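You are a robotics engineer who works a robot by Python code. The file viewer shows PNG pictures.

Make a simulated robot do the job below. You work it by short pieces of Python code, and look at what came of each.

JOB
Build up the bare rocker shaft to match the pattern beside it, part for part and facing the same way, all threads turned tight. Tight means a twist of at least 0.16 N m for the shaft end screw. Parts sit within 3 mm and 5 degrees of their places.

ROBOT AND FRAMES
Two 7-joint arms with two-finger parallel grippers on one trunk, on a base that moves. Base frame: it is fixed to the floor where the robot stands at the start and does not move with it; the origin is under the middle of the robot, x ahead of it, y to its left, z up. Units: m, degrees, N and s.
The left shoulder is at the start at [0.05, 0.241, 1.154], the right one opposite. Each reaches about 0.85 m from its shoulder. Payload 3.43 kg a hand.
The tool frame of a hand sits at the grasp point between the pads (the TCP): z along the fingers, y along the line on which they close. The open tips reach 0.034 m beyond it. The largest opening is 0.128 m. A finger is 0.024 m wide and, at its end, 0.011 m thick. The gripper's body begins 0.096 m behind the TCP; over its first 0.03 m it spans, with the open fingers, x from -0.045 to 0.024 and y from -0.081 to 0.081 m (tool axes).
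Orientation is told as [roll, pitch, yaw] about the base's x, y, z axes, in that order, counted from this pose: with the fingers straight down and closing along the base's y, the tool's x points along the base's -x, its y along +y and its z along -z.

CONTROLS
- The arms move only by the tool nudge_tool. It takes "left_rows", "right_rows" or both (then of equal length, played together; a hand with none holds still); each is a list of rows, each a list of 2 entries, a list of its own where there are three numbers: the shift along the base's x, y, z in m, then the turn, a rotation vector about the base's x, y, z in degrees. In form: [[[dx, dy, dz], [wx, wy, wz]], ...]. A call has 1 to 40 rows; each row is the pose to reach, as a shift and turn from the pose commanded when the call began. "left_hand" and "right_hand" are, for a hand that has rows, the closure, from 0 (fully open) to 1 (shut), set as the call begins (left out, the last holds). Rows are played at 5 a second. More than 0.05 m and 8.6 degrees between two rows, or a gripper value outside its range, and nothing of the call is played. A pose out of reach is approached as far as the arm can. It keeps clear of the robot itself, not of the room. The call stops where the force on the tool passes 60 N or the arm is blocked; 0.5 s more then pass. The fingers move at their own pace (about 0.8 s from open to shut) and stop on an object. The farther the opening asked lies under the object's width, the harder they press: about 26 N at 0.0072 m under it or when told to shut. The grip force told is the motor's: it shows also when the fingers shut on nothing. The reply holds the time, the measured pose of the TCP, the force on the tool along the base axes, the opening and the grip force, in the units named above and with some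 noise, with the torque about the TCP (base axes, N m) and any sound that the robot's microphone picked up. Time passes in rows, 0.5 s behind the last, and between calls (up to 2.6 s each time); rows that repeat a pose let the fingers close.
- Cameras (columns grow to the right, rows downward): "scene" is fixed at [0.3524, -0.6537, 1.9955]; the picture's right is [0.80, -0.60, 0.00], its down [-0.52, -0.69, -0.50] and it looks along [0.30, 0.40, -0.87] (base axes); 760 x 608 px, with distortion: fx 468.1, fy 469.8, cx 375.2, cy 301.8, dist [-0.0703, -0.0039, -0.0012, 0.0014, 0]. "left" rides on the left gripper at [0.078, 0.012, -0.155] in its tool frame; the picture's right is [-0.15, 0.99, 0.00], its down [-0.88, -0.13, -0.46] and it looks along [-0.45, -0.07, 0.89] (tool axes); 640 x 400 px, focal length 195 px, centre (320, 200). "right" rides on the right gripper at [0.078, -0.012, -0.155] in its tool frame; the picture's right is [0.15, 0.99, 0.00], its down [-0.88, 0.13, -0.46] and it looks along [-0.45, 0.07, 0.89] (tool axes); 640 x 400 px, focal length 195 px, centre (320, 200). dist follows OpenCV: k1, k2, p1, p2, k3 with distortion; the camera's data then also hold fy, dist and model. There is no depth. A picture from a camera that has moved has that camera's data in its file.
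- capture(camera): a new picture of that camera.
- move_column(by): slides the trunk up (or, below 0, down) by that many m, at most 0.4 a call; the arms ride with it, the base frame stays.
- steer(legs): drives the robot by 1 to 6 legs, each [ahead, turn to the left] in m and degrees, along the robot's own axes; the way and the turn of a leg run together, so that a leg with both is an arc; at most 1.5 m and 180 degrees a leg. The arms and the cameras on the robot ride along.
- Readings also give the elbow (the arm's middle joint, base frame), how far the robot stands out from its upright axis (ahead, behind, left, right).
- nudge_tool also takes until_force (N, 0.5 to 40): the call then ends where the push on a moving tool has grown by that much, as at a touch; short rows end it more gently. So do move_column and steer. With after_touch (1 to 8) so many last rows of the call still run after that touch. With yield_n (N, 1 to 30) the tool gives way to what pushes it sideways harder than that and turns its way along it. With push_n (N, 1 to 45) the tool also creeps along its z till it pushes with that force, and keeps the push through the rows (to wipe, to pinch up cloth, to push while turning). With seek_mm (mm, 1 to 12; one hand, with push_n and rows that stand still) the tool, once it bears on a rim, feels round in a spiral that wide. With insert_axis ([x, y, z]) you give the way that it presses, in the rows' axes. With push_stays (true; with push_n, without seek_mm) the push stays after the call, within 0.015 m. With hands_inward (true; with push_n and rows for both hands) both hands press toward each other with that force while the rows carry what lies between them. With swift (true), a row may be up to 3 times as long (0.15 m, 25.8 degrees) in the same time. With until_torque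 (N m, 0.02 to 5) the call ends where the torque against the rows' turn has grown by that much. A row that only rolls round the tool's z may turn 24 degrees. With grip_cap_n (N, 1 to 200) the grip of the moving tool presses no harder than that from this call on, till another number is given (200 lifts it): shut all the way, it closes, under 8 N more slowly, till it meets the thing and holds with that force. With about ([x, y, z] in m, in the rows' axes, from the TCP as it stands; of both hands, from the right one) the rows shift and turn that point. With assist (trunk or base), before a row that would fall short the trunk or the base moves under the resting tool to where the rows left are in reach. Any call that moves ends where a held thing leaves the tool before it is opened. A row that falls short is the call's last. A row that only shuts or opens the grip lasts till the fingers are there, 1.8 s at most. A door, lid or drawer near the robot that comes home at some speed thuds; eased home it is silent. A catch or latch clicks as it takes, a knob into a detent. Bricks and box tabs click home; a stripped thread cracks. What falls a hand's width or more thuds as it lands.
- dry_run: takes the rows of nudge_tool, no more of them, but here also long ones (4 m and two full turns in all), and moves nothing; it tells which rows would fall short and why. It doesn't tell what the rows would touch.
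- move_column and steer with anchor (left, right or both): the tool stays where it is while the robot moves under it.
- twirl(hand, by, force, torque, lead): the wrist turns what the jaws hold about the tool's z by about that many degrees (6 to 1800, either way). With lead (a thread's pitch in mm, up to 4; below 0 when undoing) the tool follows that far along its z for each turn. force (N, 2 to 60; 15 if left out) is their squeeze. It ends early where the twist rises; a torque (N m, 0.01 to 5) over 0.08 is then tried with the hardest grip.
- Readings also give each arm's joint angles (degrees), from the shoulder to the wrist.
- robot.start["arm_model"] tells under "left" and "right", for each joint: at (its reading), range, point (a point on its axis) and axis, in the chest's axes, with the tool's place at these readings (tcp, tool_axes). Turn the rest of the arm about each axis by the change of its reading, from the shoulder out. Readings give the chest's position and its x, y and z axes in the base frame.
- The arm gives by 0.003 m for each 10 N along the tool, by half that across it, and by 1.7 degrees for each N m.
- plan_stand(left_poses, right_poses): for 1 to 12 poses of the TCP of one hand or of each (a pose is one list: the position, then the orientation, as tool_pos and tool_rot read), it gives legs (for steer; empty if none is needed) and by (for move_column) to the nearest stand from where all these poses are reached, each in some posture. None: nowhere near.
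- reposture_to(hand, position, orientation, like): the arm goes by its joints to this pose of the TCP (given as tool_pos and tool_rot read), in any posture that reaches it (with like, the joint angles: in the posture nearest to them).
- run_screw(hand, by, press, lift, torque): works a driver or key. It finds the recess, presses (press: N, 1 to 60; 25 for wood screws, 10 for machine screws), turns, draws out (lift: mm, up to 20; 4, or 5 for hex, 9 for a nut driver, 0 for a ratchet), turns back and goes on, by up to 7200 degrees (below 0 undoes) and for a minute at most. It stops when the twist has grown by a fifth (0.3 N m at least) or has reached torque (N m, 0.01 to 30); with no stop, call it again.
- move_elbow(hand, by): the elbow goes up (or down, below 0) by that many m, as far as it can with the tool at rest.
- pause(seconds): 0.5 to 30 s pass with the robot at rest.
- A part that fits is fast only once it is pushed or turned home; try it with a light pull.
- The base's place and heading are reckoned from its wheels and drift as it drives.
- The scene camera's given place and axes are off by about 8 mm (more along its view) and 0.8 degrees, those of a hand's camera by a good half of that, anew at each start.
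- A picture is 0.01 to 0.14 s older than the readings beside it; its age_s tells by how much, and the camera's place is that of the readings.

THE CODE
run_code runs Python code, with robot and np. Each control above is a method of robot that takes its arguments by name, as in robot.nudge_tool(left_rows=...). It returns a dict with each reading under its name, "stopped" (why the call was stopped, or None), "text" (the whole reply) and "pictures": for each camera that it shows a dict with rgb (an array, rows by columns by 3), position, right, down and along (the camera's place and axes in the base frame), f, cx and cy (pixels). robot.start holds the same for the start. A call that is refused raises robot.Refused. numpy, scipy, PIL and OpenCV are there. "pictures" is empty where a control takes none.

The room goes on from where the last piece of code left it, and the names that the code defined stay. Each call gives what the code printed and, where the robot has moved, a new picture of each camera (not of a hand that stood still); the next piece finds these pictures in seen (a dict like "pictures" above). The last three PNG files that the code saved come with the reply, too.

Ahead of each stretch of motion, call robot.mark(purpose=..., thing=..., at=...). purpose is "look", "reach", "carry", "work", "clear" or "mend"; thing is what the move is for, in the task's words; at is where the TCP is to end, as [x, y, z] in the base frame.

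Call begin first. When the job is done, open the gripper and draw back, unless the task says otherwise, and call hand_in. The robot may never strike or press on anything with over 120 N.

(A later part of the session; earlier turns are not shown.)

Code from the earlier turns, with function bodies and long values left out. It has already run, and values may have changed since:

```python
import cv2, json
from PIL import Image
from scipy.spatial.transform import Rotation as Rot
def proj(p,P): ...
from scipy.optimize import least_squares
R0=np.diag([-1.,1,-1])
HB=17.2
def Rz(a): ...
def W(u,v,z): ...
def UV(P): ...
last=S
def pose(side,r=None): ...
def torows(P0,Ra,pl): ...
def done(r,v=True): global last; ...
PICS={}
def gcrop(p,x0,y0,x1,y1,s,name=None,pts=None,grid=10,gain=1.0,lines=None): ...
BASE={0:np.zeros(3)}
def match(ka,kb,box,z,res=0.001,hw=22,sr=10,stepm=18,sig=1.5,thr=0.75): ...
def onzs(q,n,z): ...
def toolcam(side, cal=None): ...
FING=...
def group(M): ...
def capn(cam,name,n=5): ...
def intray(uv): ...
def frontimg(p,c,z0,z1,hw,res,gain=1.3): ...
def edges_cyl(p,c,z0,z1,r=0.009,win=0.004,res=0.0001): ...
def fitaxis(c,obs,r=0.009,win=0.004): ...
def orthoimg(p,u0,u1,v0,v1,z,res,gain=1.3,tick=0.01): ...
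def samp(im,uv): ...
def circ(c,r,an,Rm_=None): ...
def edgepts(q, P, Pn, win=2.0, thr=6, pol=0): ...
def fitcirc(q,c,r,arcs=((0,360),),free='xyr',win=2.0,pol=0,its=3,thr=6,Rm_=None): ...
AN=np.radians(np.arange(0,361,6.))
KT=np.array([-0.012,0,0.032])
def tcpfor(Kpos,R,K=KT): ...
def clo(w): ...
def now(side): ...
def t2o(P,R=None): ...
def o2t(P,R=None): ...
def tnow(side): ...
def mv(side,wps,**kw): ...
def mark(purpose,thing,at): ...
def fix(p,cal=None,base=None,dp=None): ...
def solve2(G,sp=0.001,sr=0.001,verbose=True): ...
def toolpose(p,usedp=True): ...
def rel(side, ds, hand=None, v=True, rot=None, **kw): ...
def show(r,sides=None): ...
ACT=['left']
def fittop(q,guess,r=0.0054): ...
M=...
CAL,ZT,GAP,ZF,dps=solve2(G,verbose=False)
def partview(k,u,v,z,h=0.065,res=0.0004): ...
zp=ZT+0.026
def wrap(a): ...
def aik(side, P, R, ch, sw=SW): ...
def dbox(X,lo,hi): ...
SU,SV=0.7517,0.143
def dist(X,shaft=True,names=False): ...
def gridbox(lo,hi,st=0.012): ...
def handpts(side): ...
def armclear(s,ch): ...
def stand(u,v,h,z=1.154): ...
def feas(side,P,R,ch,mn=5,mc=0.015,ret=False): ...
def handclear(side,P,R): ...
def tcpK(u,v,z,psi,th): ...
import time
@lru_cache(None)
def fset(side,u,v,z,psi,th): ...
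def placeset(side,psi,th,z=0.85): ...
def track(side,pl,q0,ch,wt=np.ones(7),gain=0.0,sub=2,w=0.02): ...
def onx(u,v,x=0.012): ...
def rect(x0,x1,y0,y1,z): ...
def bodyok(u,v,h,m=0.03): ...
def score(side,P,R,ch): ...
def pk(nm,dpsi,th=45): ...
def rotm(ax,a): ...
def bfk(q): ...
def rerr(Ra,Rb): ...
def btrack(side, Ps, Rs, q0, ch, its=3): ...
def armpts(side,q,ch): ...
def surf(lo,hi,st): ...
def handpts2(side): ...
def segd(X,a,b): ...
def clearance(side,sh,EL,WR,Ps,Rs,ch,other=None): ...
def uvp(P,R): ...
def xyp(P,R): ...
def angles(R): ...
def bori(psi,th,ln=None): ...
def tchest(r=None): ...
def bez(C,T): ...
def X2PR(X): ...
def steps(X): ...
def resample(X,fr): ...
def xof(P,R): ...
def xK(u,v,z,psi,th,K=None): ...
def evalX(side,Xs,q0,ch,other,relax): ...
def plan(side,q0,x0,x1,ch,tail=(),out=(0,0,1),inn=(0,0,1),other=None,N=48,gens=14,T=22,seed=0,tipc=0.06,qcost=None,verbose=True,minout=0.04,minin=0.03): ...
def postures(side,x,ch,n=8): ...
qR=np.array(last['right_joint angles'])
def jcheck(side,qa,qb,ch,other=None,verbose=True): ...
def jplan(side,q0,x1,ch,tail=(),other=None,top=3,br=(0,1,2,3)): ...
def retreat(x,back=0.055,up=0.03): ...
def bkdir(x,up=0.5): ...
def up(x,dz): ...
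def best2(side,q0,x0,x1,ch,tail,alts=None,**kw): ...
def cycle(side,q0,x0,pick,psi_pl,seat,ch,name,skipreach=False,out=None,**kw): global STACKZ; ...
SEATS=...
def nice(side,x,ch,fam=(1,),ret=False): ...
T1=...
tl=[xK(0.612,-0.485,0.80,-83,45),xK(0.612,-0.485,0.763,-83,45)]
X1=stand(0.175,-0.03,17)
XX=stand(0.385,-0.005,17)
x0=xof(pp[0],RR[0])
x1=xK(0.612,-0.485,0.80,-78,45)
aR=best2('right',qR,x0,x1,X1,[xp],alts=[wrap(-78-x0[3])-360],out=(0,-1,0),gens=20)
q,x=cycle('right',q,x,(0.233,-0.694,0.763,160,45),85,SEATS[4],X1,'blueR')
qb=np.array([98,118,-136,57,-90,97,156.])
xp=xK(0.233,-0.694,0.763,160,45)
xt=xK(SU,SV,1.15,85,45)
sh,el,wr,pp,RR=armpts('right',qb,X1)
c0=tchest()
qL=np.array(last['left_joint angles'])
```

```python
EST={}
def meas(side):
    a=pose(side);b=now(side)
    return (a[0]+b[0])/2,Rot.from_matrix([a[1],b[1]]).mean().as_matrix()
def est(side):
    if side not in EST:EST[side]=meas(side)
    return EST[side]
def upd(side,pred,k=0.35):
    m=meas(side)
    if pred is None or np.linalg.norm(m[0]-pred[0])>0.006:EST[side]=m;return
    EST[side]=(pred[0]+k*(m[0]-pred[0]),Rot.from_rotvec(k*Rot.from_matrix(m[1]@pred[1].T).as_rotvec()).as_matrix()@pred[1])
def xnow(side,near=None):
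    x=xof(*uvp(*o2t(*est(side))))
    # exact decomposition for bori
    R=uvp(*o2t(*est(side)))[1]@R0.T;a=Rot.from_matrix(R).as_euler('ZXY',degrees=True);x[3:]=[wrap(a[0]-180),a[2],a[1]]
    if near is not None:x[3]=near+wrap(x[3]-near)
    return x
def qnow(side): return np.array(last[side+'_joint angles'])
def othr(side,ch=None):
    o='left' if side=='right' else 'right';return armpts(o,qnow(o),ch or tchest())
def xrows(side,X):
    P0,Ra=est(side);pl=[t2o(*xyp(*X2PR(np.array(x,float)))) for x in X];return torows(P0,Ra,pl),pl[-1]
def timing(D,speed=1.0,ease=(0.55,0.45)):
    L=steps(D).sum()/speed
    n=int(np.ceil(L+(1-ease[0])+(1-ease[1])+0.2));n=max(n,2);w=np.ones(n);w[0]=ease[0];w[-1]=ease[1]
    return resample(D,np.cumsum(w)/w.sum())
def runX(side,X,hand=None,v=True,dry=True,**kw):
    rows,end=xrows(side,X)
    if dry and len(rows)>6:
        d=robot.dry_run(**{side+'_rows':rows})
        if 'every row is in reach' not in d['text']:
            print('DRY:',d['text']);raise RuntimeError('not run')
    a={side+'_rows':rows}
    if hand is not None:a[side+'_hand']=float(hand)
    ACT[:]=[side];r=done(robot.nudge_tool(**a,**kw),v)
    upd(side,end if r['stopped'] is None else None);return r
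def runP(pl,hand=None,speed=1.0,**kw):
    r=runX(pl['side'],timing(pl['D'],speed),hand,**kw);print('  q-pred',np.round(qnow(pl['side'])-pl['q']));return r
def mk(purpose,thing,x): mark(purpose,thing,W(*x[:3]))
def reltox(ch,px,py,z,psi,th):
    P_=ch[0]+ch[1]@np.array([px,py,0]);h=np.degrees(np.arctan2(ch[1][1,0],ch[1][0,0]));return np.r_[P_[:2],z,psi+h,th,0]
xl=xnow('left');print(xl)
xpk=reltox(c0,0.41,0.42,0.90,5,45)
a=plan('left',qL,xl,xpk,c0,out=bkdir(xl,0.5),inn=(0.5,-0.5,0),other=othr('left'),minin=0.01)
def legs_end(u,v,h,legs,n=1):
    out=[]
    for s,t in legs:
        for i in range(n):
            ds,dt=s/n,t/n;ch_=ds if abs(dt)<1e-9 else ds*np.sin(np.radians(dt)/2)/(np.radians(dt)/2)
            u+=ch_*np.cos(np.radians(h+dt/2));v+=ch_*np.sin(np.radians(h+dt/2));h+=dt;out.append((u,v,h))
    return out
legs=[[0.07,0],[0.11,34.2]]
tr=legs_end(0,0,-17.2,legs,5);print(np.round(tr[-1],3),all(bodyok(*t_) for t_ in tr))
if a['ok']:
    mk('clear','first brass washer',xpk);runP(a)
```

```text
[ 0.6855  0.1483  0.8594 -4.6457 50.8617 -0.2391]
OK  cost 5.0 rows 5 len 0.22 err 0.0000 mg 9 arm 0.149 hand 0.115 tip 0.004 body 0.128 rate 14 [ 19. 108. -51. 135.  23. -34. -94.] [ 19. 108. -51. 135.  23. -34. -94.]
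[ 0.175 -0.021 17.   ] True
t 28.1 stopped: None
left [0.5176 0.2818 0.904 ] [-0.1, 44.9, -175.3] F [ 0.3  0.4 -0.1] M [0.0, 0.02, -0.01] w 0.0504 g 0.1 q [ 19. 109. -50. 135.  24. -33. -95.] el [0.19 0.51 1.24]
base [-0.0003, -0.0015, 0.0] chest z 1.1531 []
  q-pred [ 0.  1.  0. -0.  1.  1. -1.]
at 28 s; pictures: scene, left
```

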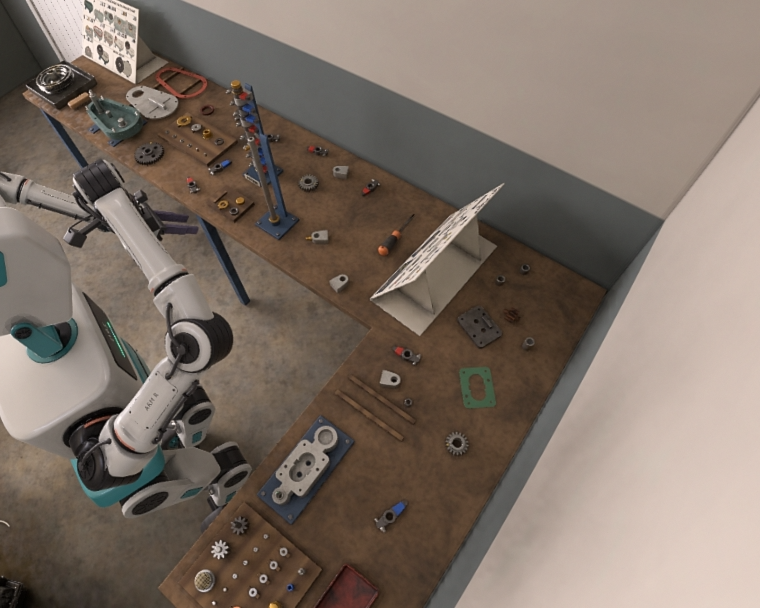

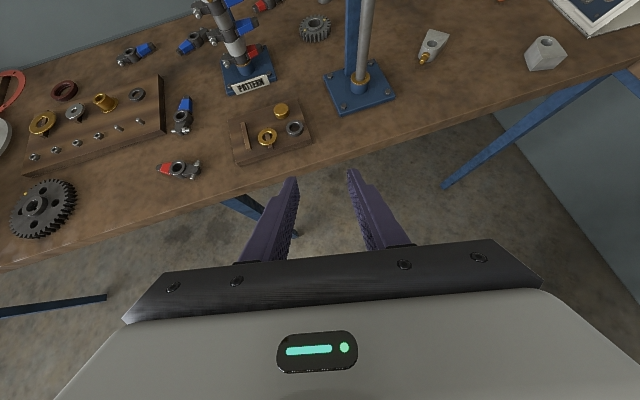

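```python
capn('left','P0')
legs=[[0.10,0],[0.08,34.2]]
print(np.round(legs_end(0,0,-17.2,legs)[-1],3))
mk('reach','first red rocker',xK(0.612,-0.485,0.763,-78,45))
ACT[:]=['left','right']
r=done(robot.steer(legs=legs));EST.clear()
STAND=1;BASE[1]=np.zeros(3)
capn('left','B1L');capn('right','B1R');capn('scene','S6')
print(r['text'])
for a_,b_ in[('B1L','L4b'),('B1L','W1h'),('B1L','S5'),('B1R','S5')]:
    m=match(a_,b_,(0.1,1.2,-0.9,1.2),ZT,res=0.002,hw=16,sr=12,stepm=10,sig=2,thr=0.75);d=np.array([x[6] for x in m]);print(a_,b_,len(m),np.median(d,0) if m else '')
```

```text
[ 0.174 -0.03  17.   ]
t 31.2 stopped: None
left [0.435  0.4996 0.9032] [-0.1, 44.7, -139.7] F [ 0.3 -0.8 -0.2] M [-0.01, -0.02, 0.01] w 0.0504 g 0.1 q [ 19. 109. -50. 135.  25. -34. -96.] el [0.04 0.49 1.24]
right [0.4511 0.0949 1.2329] [0.0, 0.0, 35.3] F [-0.   0.3  0.9] M [-0.04, 0.02, -0.03] w 0.1278 g 0.1 q [124.   2. -67.  82. -57. 115. -86.] el [ 0.54 -0.16  1.33]
base [0.176, 0.0249, 35.0] chest z 1.1536 []
time_s: 31.2
left_tool_pos: [0.2678, 0.6059, 0.9032]
left_tool_rot: [-0.1, 44.7, -139.7]
left_contact_force: [0.5, -0.7, -0.2]
left_moment: [-0.01, -0.02, 0.01]
left_grip_width: 0.0504
left_gripper_force: 0.1
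left_joint angles: [18.9, 108.9, -49.7, 135.2, 24.6, -34.2, -95.5]
left_elbow: [-0.1063, 0.484, 1.2394]
right_tool_pos: [0.4029, 0.2241, 1.2329]
right_tool_rot: [0.0, 0.0, 35.3]
right_contact_force: [-0.1, 0.3, 0.9]
right_moment: [-0.04, 0.02, -0.03]
right_grip_width: 0.1278
right_gripper_force: 0.1
right_joint angles: [123.5, 2.3, -66.8, 81.5, -56.9, 115.2, -86.1]
right_elbow: [0.5592, 0.0048, 1.3311]
trunk travel left (down, up): [-0.325, 0.076]
robot x, y, heading: [0.176, 0.0249, 35.0]
stands out: [0.446, 0.28, 0.607, 0.301]
chest position: [0.1743, 0.0245, 1.1536]
chest axes: [[0.8177, 0.5757, -0.0001], [-0.5757, 0.8177, -0.0001], [0.0, 0.0002, 1.0]]
B1L L4b 65 [ 0.0034 -0.005   0.    ]
B1L W1h 52 [ 0.0043 -0.0052  0.    ]
B1L S5 40 [ 0.0046 -0.0018  0.    ]
B1R S5 101 [-0.0009 -0.0053  0.    ]
at 31 s; pictures: scene, right, left
```

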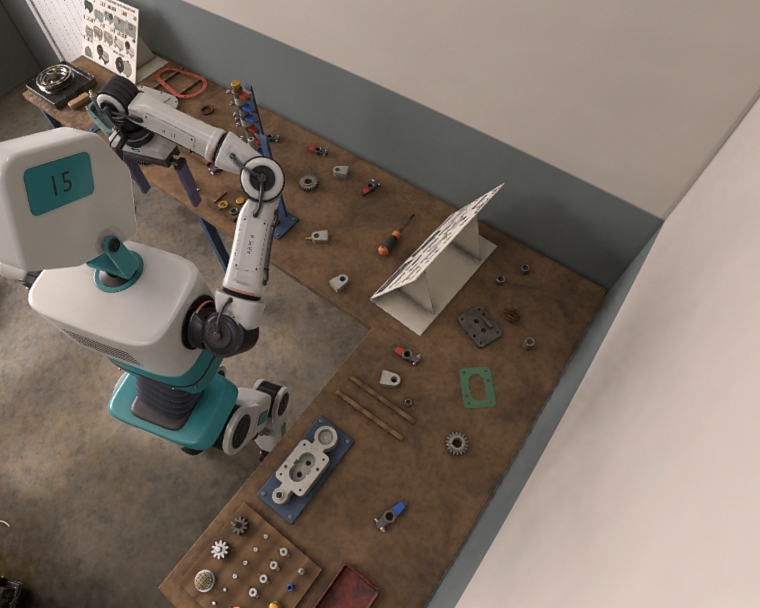

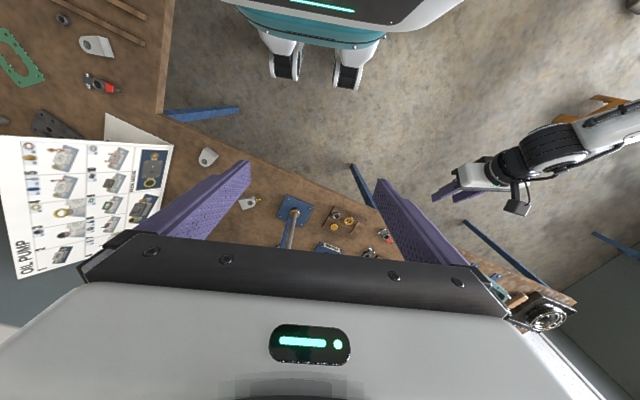

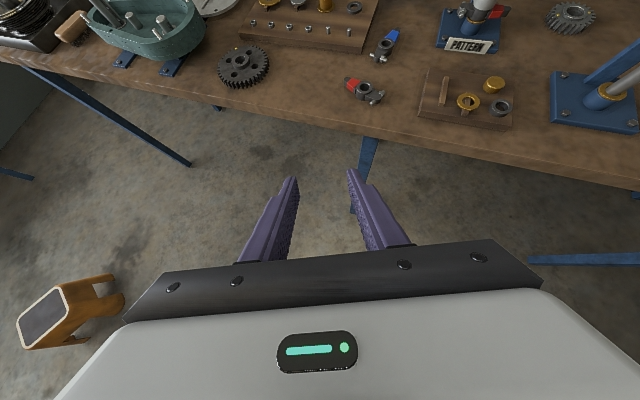

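```python
FULL=(0.1,1.2,-0.9,1.2)
def viewbox(p,rad=0.55):
    c=UV(fix(p)['position']);return (max(0.1,c[0]-rad),min(1.18,c[0]+rad),max(-0.9,c[1]-rad),min(1.2,c[1]+rad))
def pairmatch(a,b,sr=None):
    if PICS[b]['cam']=='scene' or b in('R0','L0','B1R'): m=match(a,b,FULL,ZT,res=0.002,hw=16,sr=sr or 8,stepm=12,sig=2,thr=0.78)
    else: m=match(a,b,viewbox(PICS[a]),ZT,sr=(sr or 5)*2,stepm=26,thr=0.8)
    return [x for x in m if not intray(x[5])]
def locate(pairs,sr=None,base=True,verbose=True):
    ms=[]
    for a,b in pairs: ms+=pairmatch(a,b,sr)
    G_=group(ms);names=sorted({a for a,b in G_});st=PICS[names[0]]['stand'];ref={b:fix(PICS[b]) for a,b in G_}
    b0=BASE[st].copy()
    def res(x,det=False):
        B_=dict(BASE);B_[st]=b0+x[:3]*[1,1,57.3] if base else b0;out=[];D={}
        Q={k:fix(PICS[k],None,B_,x[3+6*i:9+6*i]) for i,k in enumerate(names)}
        for (a,b),(na,nb) in G_.items():
            qa,qb=Q[a],ref[b];Pa,Pb=onzs(qa,na,ZT),onzs(qb,nb,ZT)
            sg=np.hypot(np.linalg.norm(Pa-qa['position'],axis=1)/qa['f'],np.linalg.norm(Pb-qb['position'],axis=1)/qb['f'])*0.2
            e=(Pa-Pb)[:,:2];D[a,b]=(len(e),round(float(np.median(np.abs(e)))*1000,2));out.append((e/sg[:,None]).ravel()/max(1,np.sqrt(len(e)/50)))
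        out.append(x[3:]/0.001);out.append(x[:3]/0.05)
        return D if det else np.concatenate(out)
    s=least_squares(res,np.zeros(3+6*len(names)),loss='soft_l1',x_scale=0.01)
    if verbose:print(res(s.x,True))
    if base:BASE[st]=b0+s.x[:3]*[1,1,57.3]
    for i,k in enumerate(names):
        PICS[k]['dp']=s.x[3+6*i:9+6*i]
        if verbose:print(k,np.round(PICS[k]['dp']*1000,1))
    if verbose:print('BASE',BASE[st])
    return ms
M+=locate([('B1L','L4b'),('B1L','W1h'),('B1L','W1n'),('B1R','S5'),('B1R','W1t')],sr=8)
ch=tchest();print(ch[0],np.degrees(np.arctan2(ch[1][1,0],ch[1][0,0])))
qs=fix(PICS['S5']);qb1=fix(PICS['B1R'])
zr=ZT+0.018
ims=[partview(*a) for a in[('B1R',0.61,-0.48,zr),('S6',0.61,-0.48,zr),('B1R',0.535,-0.495,zp),('S6',0.535,-0.495,zp)]]
Image.fromarray(np.hstack(ims)).save('a.png')
STACKZ=0.791
x0=xnow('right');x1=xK(0.612,-0.485,0.805,-78,45);xp=xK(0.612,-0.485,0.763,-78,45)
aR=best2('right',qnow('right'),x0,x1,ch,[xp],alts=[wrap(-78-x0[3])-360],out=(0,-1,0),gens=22,other=othr('right'))
print(len(timing(aR['D'])),robot.dry_run(right_rows=xrows('right',timing(aR['D']))[0])['text'])
```

```text
{('B1L', 'L4b'): (30, 0.21), ('B1L', 'W1h'): (21, 0.16), ('B1L', 'W1n'): (10, 0.13), ('B1R', 'S5'): (62, 0.69), ('B1R', 'W1t'): (25, 0.2)}
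B1L [ 0.8  0.7 -1.1  0.4 -0.3 -0.8]
B1R [-0.8 -0.7  1.6 -0.8  0.8  2.6]
BASE [-0.0005  0.0027 -0.5729]
[ 0.1738 -0.0272  1.1536] 17.374433239920997
OK  cost 21.8 rows 36 len 0.78 err 0.0000 mg 9 arm 0.071 hand 0.025 tip 0.002 body 0.036 rate 10 [  96.   86. -128.  123. -138.   98.  142.] [  91.   81. -132.  118. -139.   92.  149.]
38 right hand would fall short: row 24, 25, 26, 27, 28, 29, 30, 31, 32, 33, 34, 35, 36, 37, 38 (row 24: joint 7 at its end (1 is at the shoulder); short by 0.007 m and 137.0 degrees; another posture of the arm reaches the last pose; with assist the robot looks for a place from which the rows are in reach)
at 31 s; pictures: scene, a.png
```

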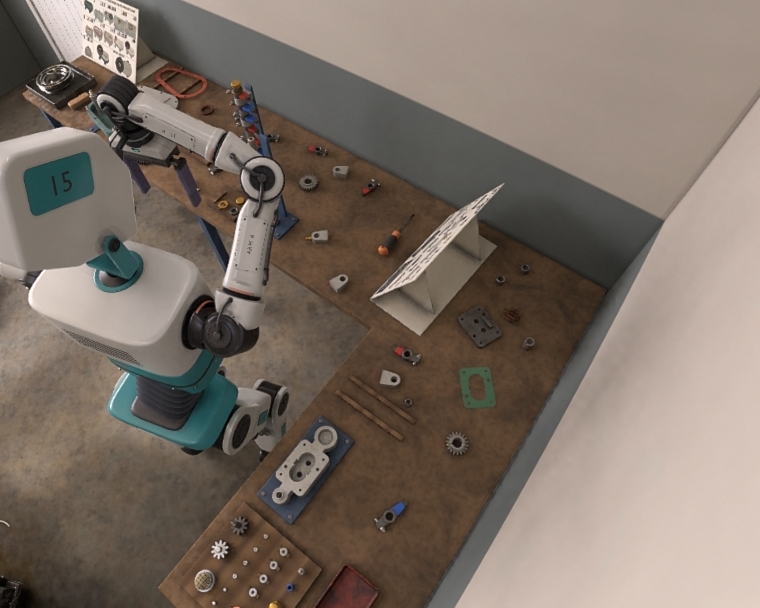

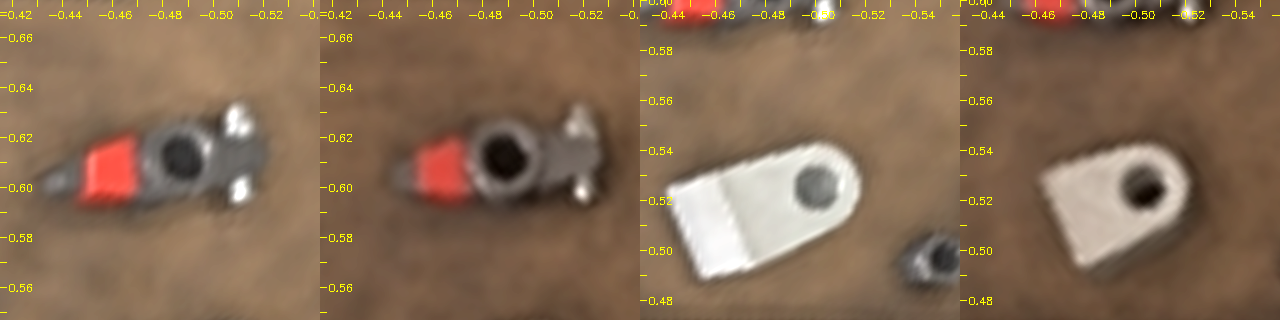

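```python
def torows(P0,Ra,pl):
    out=[];prev=np.zeros(3)
    for p_,R_ in pl:
        w=Rot.from_matrix(R_@Ra.T).as_rotvec(degrees=True);n=np.linalg.norm(w)
        if n>1e-6:w=min([w*(n+k)/n for k in(-360,0,360)],key=lambda c:np.linalg.norm(c-prev))
        prev=w;out.append([[float(x) for x in(p_-P0)],[float(x) for x in w]])
    return out
rows=xrows('right',timing(aR['D']))[0]
print(robot.dry_run(right_rows=rows)['text'])
print(np.abs(np.diff(np.array(rows)[:,1],axis=0)).max(),np.linalg.norm(np.diff(np.array(rows)[:,1],axis=0),axis=1).max())
print(np.round(aR['o']['Q'][::2]))
```

```text
every row is in reach
16.903802734179393 19.542840969872177
[[ 118.   12.  -70.   98.  -58.  106.  -71.]
 [ 113.   25.  -80.  123.  -73.   92.  -43.]
 [ 112.   29.  -90.  130.  -82.   92.  -16.]
 [ 112.   33.  -97.  129.  -84.   95.    5.]
 [ 110.   40. -102.  127.  -84.   96.   21.]
 [ 110.   50. -105.  124.  -83.   96.   35.]
 [ 110.   63. -107.  124.  -85.   95.   48.]
 [ 111.   77. -109.  126.  -91.   93.   62.]
 [ 110.   90. -111.  130. -103.   91.   78.]
 [ 106.   98. -115.  133. -121.   91.   98.]
 [  99.   94. -124.  130. -138.   95.  126.]
 [  91.   81. -132.  118. -139.   92.  149.]]
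at 31 s; pictures: scene
```

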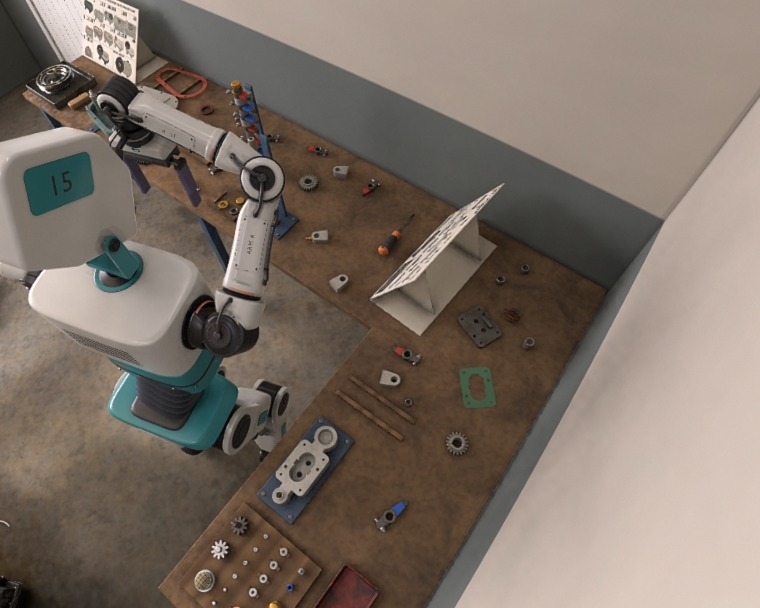

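```python
mk('reach','first red rocker',xp)
runP(aR,hand=clo(0.046))
p=capn('right','R4h');M+=locate([('R4h','S5'),('R4h','B1R')],base=False)
gcrop(p,260,130,400,250,8,'a.png',gain=1.2)
Image.fromarray(orthoimg(p,0.55,0.67,-0.545,-0.425,zr,0.00012,gain=1.4)).save('b.png')
```

```text
t 39.3 stopped: None
right [ 0.6084 -0.472   0.8361] [-0.3, 45.3, 119.8] F [-0.   0.3  0.9] M [0.04, 0.02, -0.01] w 0.0462 g 0.1 q [  89.   86. -122.  123. -139.   98.  142.] el [ 0.42 -0.52  1.14]
base [0.1761, 0.025, 35.1] chest z 1.1564 []
  q-pred [-6.  0.  6.  0. -1.  0.  0.]
{('R4h', 'S5'): (149, 0.5), ('R4h', 'B1R'): (28, 0.42)}
R4h [ 3.5 -0.4  0.3 -3.3  0.1 -0.6]
BASE [-0.0005  0.0027 -0.5729]
at 39 s; pictures: scene, right, a.png, b.png
```

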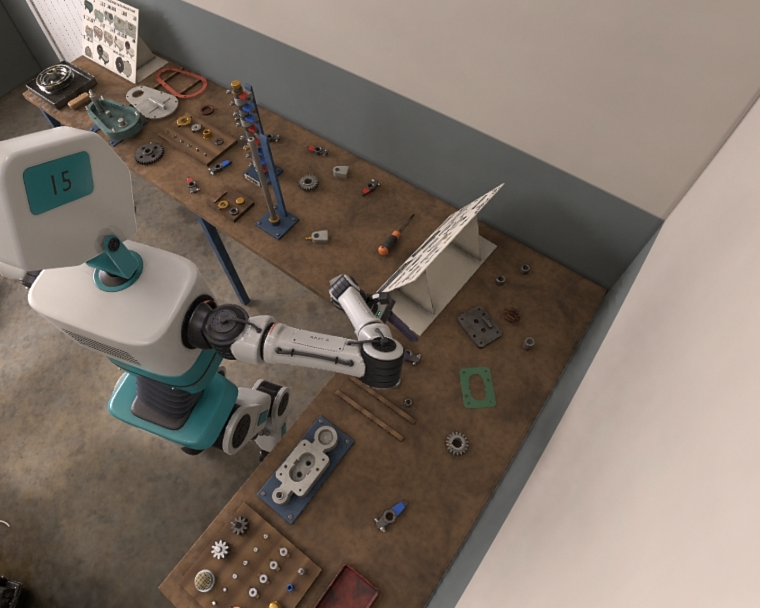

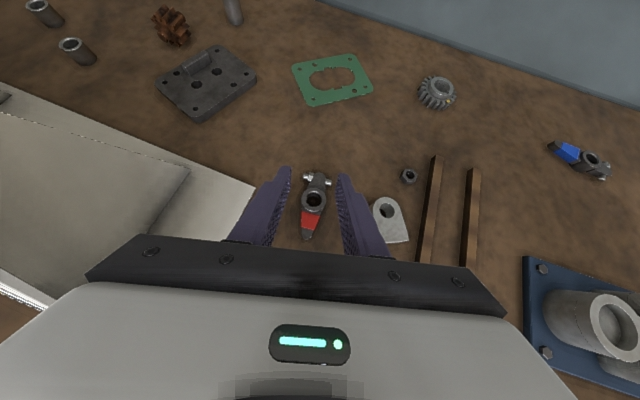

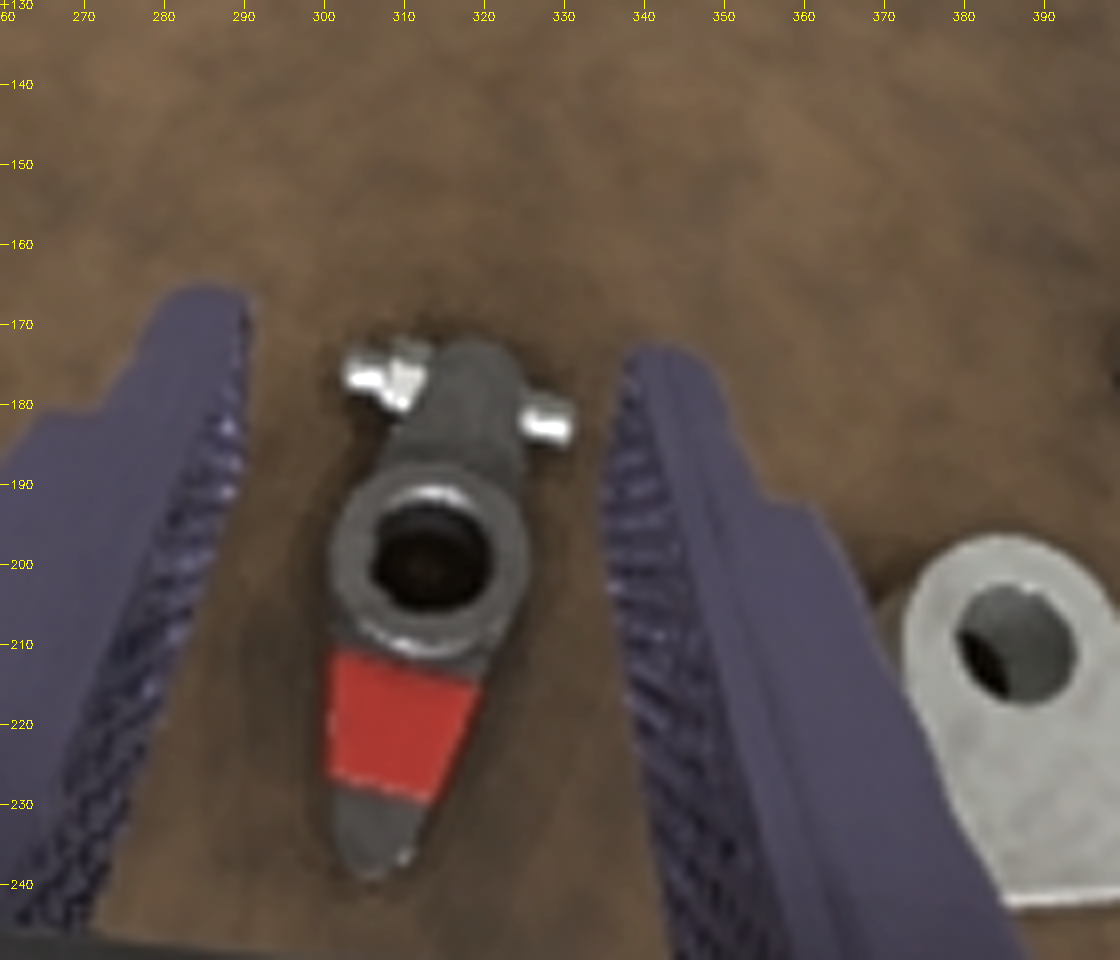

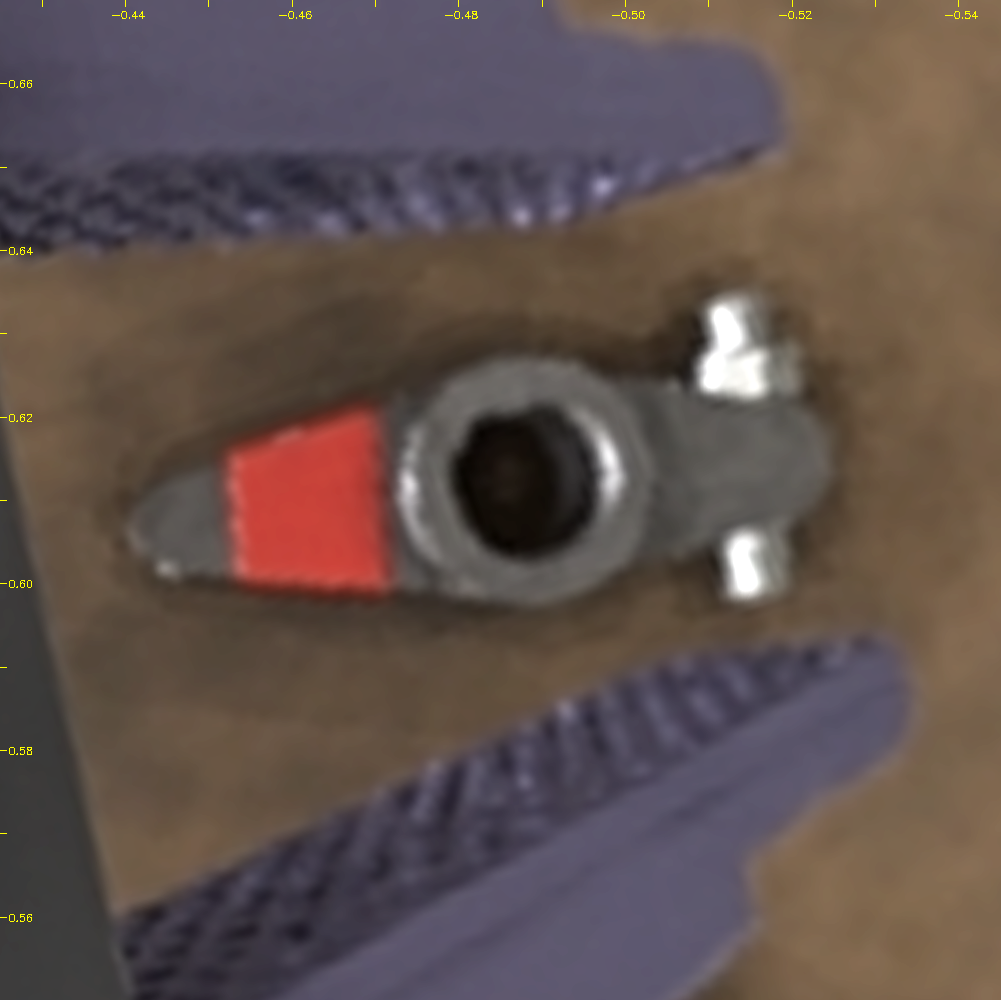

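```python
FING+=[('right',0.0462,-1,1,290.9,166.0),('right',0.0462,1,1,338.0,172.8),('right',0.0462,1,-1,334.5,192.5)]
def solve3(keys=None,sp=0.001,sr=0.001,verbose=True):
    global CAL,ZT,GAP,ZF
    G=group([m for m in M if keys is None or (m[0] in keys and m[2] in keys)]);G={k:v for k,v in G.items() if len(v[0])>5}
    allk=sorted({k for ab in G for k in ab});names=[k for k in allk if PICS[k]['cam']!='scene'];sts=sorted({PICS[k]['stand'] for k in names}-{0});n0=21+3*len(sts)
    def unpack(x):
        B_=dict(BASE);B_.update({s:x[21+3*i:24+3*i]*[1,1,57.3] for i,s in enumerate(sts)})
        return {'left':x[:6],'right':x[6:12],'scene':x[12:18]},x[18],x[19],x[20],B_,{k:x[n0+6*i:n0+6+6*i] for i,k in enumerate(names)}
    lite={k:{a:b for a,b in PICS[k].items() if a not in('rgb','read')} for k in allk};cache={}
    def res(x,det=False):
        cal,zt,gap,zf,B_,dp=unpack(x);out=[];D={};Q={};key={}
        for k in allk:
            key[k]=np.r_[cal[lite[k]['cam']],B_[lite[k]['stand']],dp.get(k,np.zeros(6))].tobytes()
            if (k,key[k]) not in cache:cache[k,key[k]]=fix(lite[k],cal,B_,dp.get(k,np.zeros(6)))
            Q[k]=cache[k,key[k]]
        for (a,b),(na,nb) in G.items():
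            kk=(a,b,key[a],key[b],zt)
            if kk not in cache:
                qa,qb=Q[a],Q[b];Pa,Pb=onzs(qa,na,zt),onzs(qb,nb,zt)
                sg=np.hypot(np.linalg.norm(Pa-qa['position'],axis=1)/qa['f'],np.linalg.norm(Pb-qb['position'],axis=1)/qb['f'])*0.2
                e=(Pa-Pb)[:,:2];cache[kk]=(e,(e/sg[:,None]).ravel()/max(1,np.sqrt(len(e)/50)))
            D[a,b]=cache[kk][0];out.append(cache[kk][1])
        tcs={s_:toolcam(s_,cal) for s_ in('left','right')}
        e=np.array([proj(tcs[s_],[sx*0.012,sy*(w+gap)/2,zf])-np.array([u,v]) for s_,w,sy,sx,u,v in FING]);D['f']=e/1000;out.append(e.ravel()/0.4)
        out.append(x[:18]/np.r_[[0.004]*3,[0.008]*3,[0.004]*3,[0.008]*3,[0.015]*3,[0.014]*3]);out.append([(gap-0.001)/0.001,(zf-0.033)/0.001])
        out.append(x[n0:]/np.tile(np.r_[[sp]*3,[sr]*3],len(names)))
        return D if det else np.concatenate(out)
    x0=np.r_[CAL['left'],CAL['right'],CAL['scene'],ZT,GAP,ZF,np.concatenate([BASE[s]/[1,1,57.3] for s in sts]),np.concatenate([PICS[k].get('dp',np.zeros(6)) for k in names])]
    s=least_squares(res,x0,loss='soft_l1',x_scale=0.01,max_nfev=25)
    CAL,ZT,GAP,ZF,B_,dps=unpack(s.x);BASE.update(B_)
    for k,d in dps.items():PICS[k]['dp']=d
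    if verbose:
        sd=np.sqrt(np.diag(np.linalg.inv(s.jac.T@s.jac)))
        print(CAL,ZT,GAP,ZF,BASE,'\nsd right',sd[6:12]);print({k:np.round(d*1000,1).tolist() for k,d in dps.items() if PICS[k]['cam']=='right'})
t=time.time();solve3();print(time.time()-t)
def arc(cx,r,a0,a1,z,n=12): a=np.radians(np.linspace(a0,a1,n));return np.c_[cx+r*np.cos(a),r*np.sin(a),np.full(n,z)]
def line(a,b,z,n=10): return np.c_[np.linspace(a,b,n),np.full(n,z)]
HR=0.018;HA=0.015
def rocker_model(col):
    xe,we,xt={'red':(0.0358,0.0075,0.0475),'blue':(0.0450,0.0075,0.0565)}[col]
    return [(arc(0,0.0093,0,350,HR-0.001,36),1),(line((0.019,0.0111),(xe-0.002,we+0.0004),HA),0),(line((0.019,-0.0111),(xe-0.002,-we-0.0004),HA),0),
            (line((xe,-0.006),(xe,0.006),HA,6),0),(line((0.0168,-0.009),(0.0168,0.009),HA,6),0),(arc(xt-0.006,0.006,-70,70,HA,8),0),(arc(-0.030,0.008,120,240,HA,8),0),(arc(0,0.0148,60,120,HR,8),0),(arc(0,0.0148,240,300,HR,8),0)]
def place_(pts,s,Rb=None):
    X=pts@Rz(s[3]).T
    if Rb is not None:X=X@Rb.T
    return (X+s[:3])@Rz(HB).T
def fitmodel(q,model,s0,wins=(3,2,1.2),free=(0,1,3),thr=6):
    s=np.array(s0,float);free=list(free)
    for win in wins:
        E=[]
        for pts,pol in model:
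            Pw=place_(pts,s);Pn=place_(pts*[1.05,1.05,1],s)
            e,n,ok=edgepts(q,Pw,Pn,win,thr,pol);E.append((pts[ok],e[ok],n[ok]))
        pts,e,n=[np.concatenate([x[i] for x in E]) for i in range(3)]
        def f(x):
            t=s.copy();t[free]+=x*np.array([1,1,1,1500])[free];return ((proj(q,place_(pts,t))-e)*n).sum(1)
        r=least_squares(f,np.zeros(len(free)),loss='cauchy',f_scale=0.3,x_scale=0.001);s[free]+=r.x*np.array([1,1,1,1500])[free]
    return s,round(float(np.median(np.abs(r.fun))),2),len(r.fun)
def overlay(q,model,s,name='a.png',pad=14,gain=1.4,size=900,extra=[]):
    L=[proj(q,place_(pts,s)) for pts,pol in model]+list(extra);a=np.vstack(L);x0,y0=np.maximum(0,(a.min(0)-pad).astype(int));x1,y1=(a.max(0)+pad).astype(int)
    return gcrop(q,x0,y0,x1,y1,size/max(x1-x0,y1-y0),name,lines=L,gain=gain)
q=fix(p);MR=rocker_model('red')
s4,e,n=fitmodel(q,MR,[0.612,-0.488,ZT,95.4]);print(s4,e,n);overlay(q,MR,s4)
print('tool',uvp(*toolpose(p))[0],angles(uvp(*toolpose(p))[1]),xnow('right'))
```

```text
{'left': array([-0.0029,  0.0017,  0.0016,  0.0029,  0.0035, -0.0109]), 'right': array([ 0.0065,  0.0033,  0.0016, -0.0049,  0.0011,  0.0056]), 'scene': array([-0.0023,  0.001 , -0.0113, -0.0025, -0.0069,  0.001 ])} 0.7606586158498142 0.001598292455079436 0.03257164496711625 {0: array([0., 0., 0.]), 1: array([ 0.0008,  0.0029, -0.5706])} 
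sd right [0.0003 0.0004 0.0009 0.0011 0.0009 0.0011]
{'B1R': [-0.9, -0.3, 1.5, -0.3, 0.4, 1.1], 'R0': [-0.6, 0.9, -0.6, -0.6, -1.3, -0.8], 'R4h': [1.5, -0.2, 0.1, -1.1, -0.0, -0.5]}
1.7167255878448486
[ 0.6118 -0.4872  0.7607 97.0568] 0.23 98
tool [ 0.612  -0.4724  0.836 ] (np.float64(-77.7715941005735), np.float64(45.228064617990306), np.float64(-0.19441105046738294)) [  0.6103  -0.4715   0.8361 -77.9115  45.0822  -0.0764]
at 39 s; pictures: a.png
```

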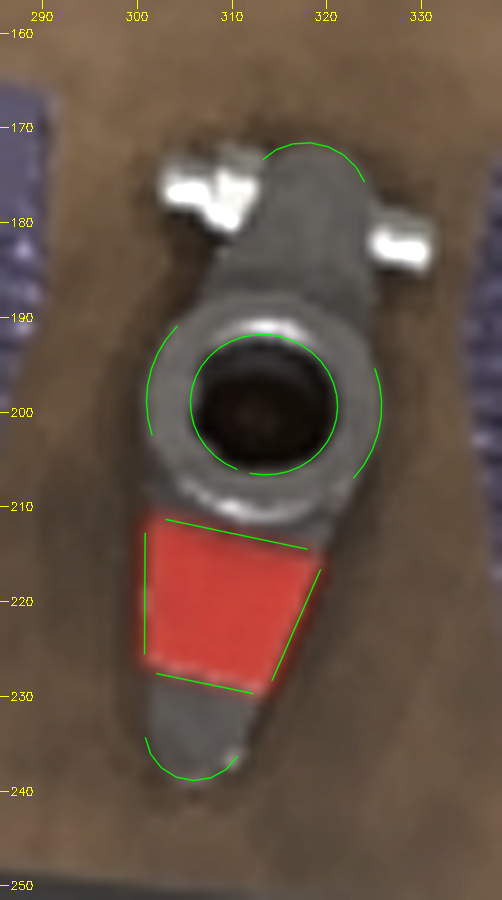

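```python
def xpic(p,near=None):
    P,R=uvp(*toolpose(p));a=Rot.from_matrix(R@R0.T).as_euler('ZXY',degrees=True);x=np.r_[P,wrap(a[0]-180),a[2],a[1]]
    if near is not None:x[3]=near+wrap(x[3]-near)
    return x
def offs(side,p,near):
    d=xnow(side,near)-xpic(p,near);d[3:]*=0.5;return d
def descend(side,p,xg,hand=None,**kw):
    d=offs(side,p,xg[3]);x0=xnow(side,xg[3]);x1=xg+d
    C=np.array([x0,np.r_[x1[:2],x0[2]*0.7+x1[2]*0.3,x1[3:]],np.r_[x1[:2],x0[2]*0.3+x1[2]*0.7,x1[3:]],x1]);D=bez(C,30)
    h=abs(x0[2]-x1[2]);fr=np.array([0.3,0.62,0.85,0.96,1.0]) if h<0.06 else np.array([0.2,0.45,0.68,0.85,0.96,1.0])
    if steps(D).sum()>2.6:fr=np.r_[np.linspace(0,0.88,int(steps(D).sum()+2))[1:],0.97,1]
    return runX(side,resample(D,fr),hand,**kw)
def grip(side,val=1.0,v=True,**kw):
    ACT[:]=[side];r=done(robot.nudge_tool(**{side+'_rows':[[[0,0,0],[0,0,0]]],side+'_hand':float(val)},**kw),v);upd(side,est(side));return r
def inhand(p,s):
    # part origin (bottom centre) and axes in the tool frame
    P,R=uvp(*toolpose(p));return R.T@(np.array(s[:3])-P),R.T@Rz(s[3])
xg=xK(s4[0],s4[1],ZT+0.003,-80,45)
descend('right',p,xg)
grip('right')
p=capn('right','R4c');q=fix(p)
sc4,e,n=fitmodel(q,MR,s4);print(sc4,e,n,xpic(p));overlay(q,MR,sc4)
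H=inhand(p,sc4);print(H[0],'K in tool',KT)
```

```text
t 40.6 stopped: None
right [ 0.607  -0.4739  0.796 ] [0.1, 44.8, 117.6] F [0.9 0.9 0.9] M [-0.02, 0.02, 0.01] w 0.0462 g 0.0 q [  84.   81. -124.  118. -138.   94.  149.] el [ 0.45 -0.51  1.14]
base [0.1761, 0.025, 35.1] chest z 1.1563 []
t 41.3 stopped: None
right [ 0.607  -0.4739  0.7959] [0.0, 44.8, 117.5] F [-1.2 -1.2  0. ] M [0.02, 0.0, 0.0] w 0.0293 g 25.6 q [  84.   81. -124.  118. -138.   93.  149.] el [ 0.45 -0.51  1.14]
base [0.1761, 0.025, 35.1] chest z 1.1563 []
[ 0.61   -0.4859  0.7607 96.8408] 0.21 92 [  0.6081  -0.4736   0.7942 -80.2289  44.7911   0.0619]
[-0.0148  0.0002  0.0326] K in tool [-0.012  0.     0.032]
at 41 s; pictures: scene, right, a.png
```

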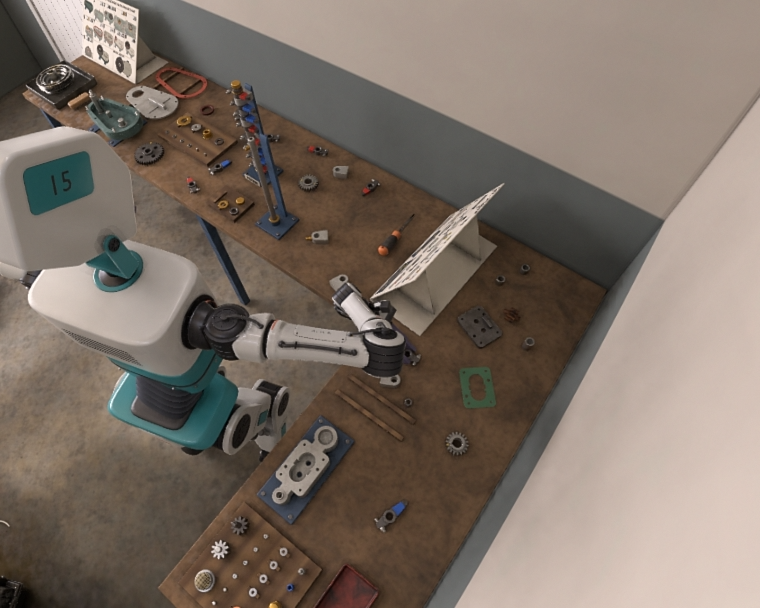

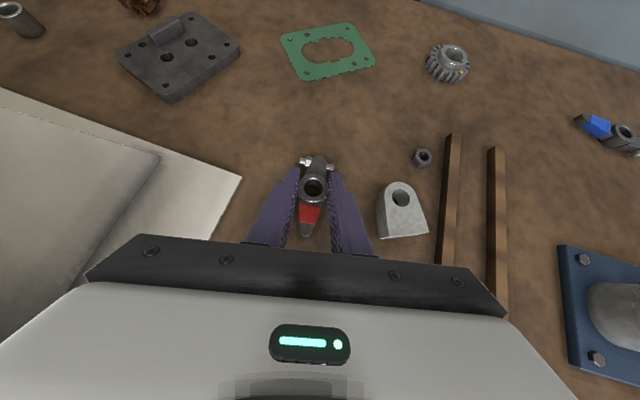

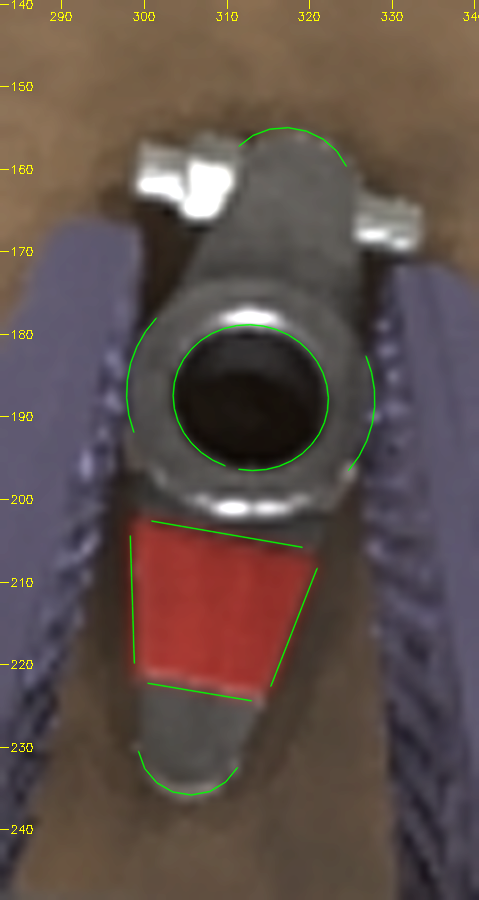

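```python
PT=W(0.8915,0.3425,1.0)
ims=[]
for k,z in(('W1j',1.094),('W1t',1.094),('W1j',1.051),('W1t',1.051),('W1j',0.969),('W1k',0.916),('W1k',0.873),('W1n',0.791)):
    im=orthoimg(PICS[k],0.85,0.93,0.275,0.39,z+HA,0.00033,gain=1.4);i=int((0.93-0.8915)/0.00033);cv2.line(im,(0,i),(im.shape[1],i),(0,255,0),1);ims.append(im)
Image.fromarray(np.vstack([np.hstack(ims[:4]),np.hstack(ims[4:])])).save('a.png')
def xpart(H,u,v,z,head):
    # tool pose that stands the held part upright at u,v,z with that heading
    R=Rz(head)@H[1].T;a=Rot.from_matrix(R@R0.T).as_euler('ZXY',degrees=True)
    return np.r_[np.array([u,v,z])-R@H[0],wrap(a[0]-180),a[2],a[1]]
ZTOP=1.1285
xh=xpart(H,SU-0.048,SV,ZTOP+0.012,-90);xt=xpart(H,SU,SV,ZTOP+0.008,-90);xs=xpart(H,SU,SV,0.791,-90);print(xh)
x0=xnow('right')
b=best2('right',qnow('right'),x0,xh,tchest(),[xt,xs],alts=[wrap(xh[3]-x0[3])%360],inn=(-1,-0.5,0.2),other=othr('right'),gens=18)
```

```text
[ 0.7041  0.1306  1.1741 92.9303 44.7911  0.0619]
OK  cost 13.5 rows 23 len 0.76 err 0.0000 mg 12 arm 0.074 hand 0.033 tip 0.000 body 0.077 rate 14 [103.  28. -76.  77. -65.  71. -23.] [ 68.  25. -83.  65. -72.  46. -52.]
at 41 s; pictures: a.png
```

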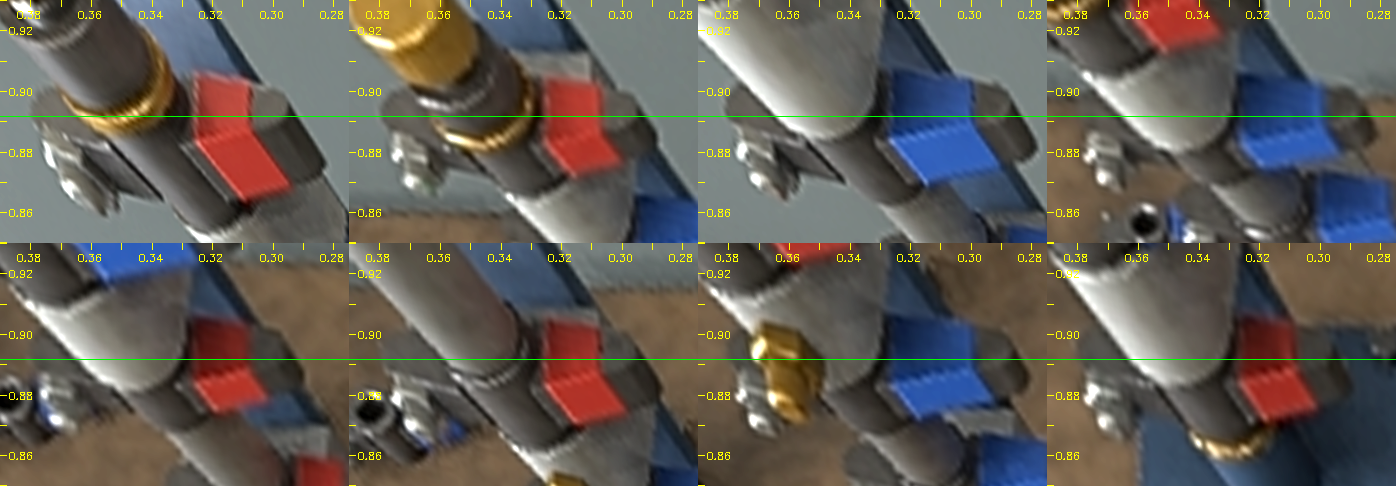

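```python
mk('carry','first red rocker',xs)
runP(b)
p=capn('right','R4t');M+=locate([('R4t','W1t'),('R4t','W1k'),('R4t','W1n')],base=False)
def heldpose(p,H):
    P,R=uvp(*toolpose(p));Rp=R@H[1];return np.r_[P+R@H[0],np.degrees(np.arctan2(Rp[1,0],Rp[0,0]))],Rp
def shafttop(p,guess=None,win=4):
    q=fix(p);c,r,e,n=fitcirc(q,W(SU,SV,ZTOP) if guess is None else guess,0.0049,pol=1,win=win,free='xy',its=4)
    c2,r,e,n=fitcirc(q,c,0.0049,pol=1,win=1.2,free='xyr',its=2)
    return UV(c2),round(r,4),round(e,2),n
q=fix(p);s0,Rp=heldpose(p,H);s1,e,n=fitmodel(q,MR,s0);print(s0,s1,e,n)
tp=shafttop(p);print(tp)
overlay(q,MR,s1,extra=[proj(q,circ(W(*tp[0]),tp[1],AN))])
```

```text
t 46.6 stopped: None
right [0.7067 0.1289 1.1728] [0.2, 44.7, -69.1] F [-0.4 -0.3 -2.1] M [0.0, -0.03, 0.01] w 0.0293 g 26.1 q [102.  28. -74.  76. -66.  73. -24.] el [ 0.59 -0.28  1.22]
base [0.1761, 0.025, 35.1] chest z 1.1535 []
  q-pred [-1. -0.  2. -1. -1.  2. -0.]
{('R4t', 'W1t'): (31, 0.16), ('R4t', 'W1k'): (34, 0.13), ('R4t', 'W1n'): (33, 0.19)}
R4t [-0.5 -0.3 -1.1 -0.6  0.1  2.3]
BASE [ 0.0008  0.0029 -0.5706]
[  0.7062   0.143    1.1382 -89.8272] [  0.7061   0.1439   1.1382 -90.0348] 0.42 92
(array([0.749 , 0.1443, 1.1285]), np.float64(0.0081), 0.19, 24)
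at 47 s; pictures: scene, right, a.png
```

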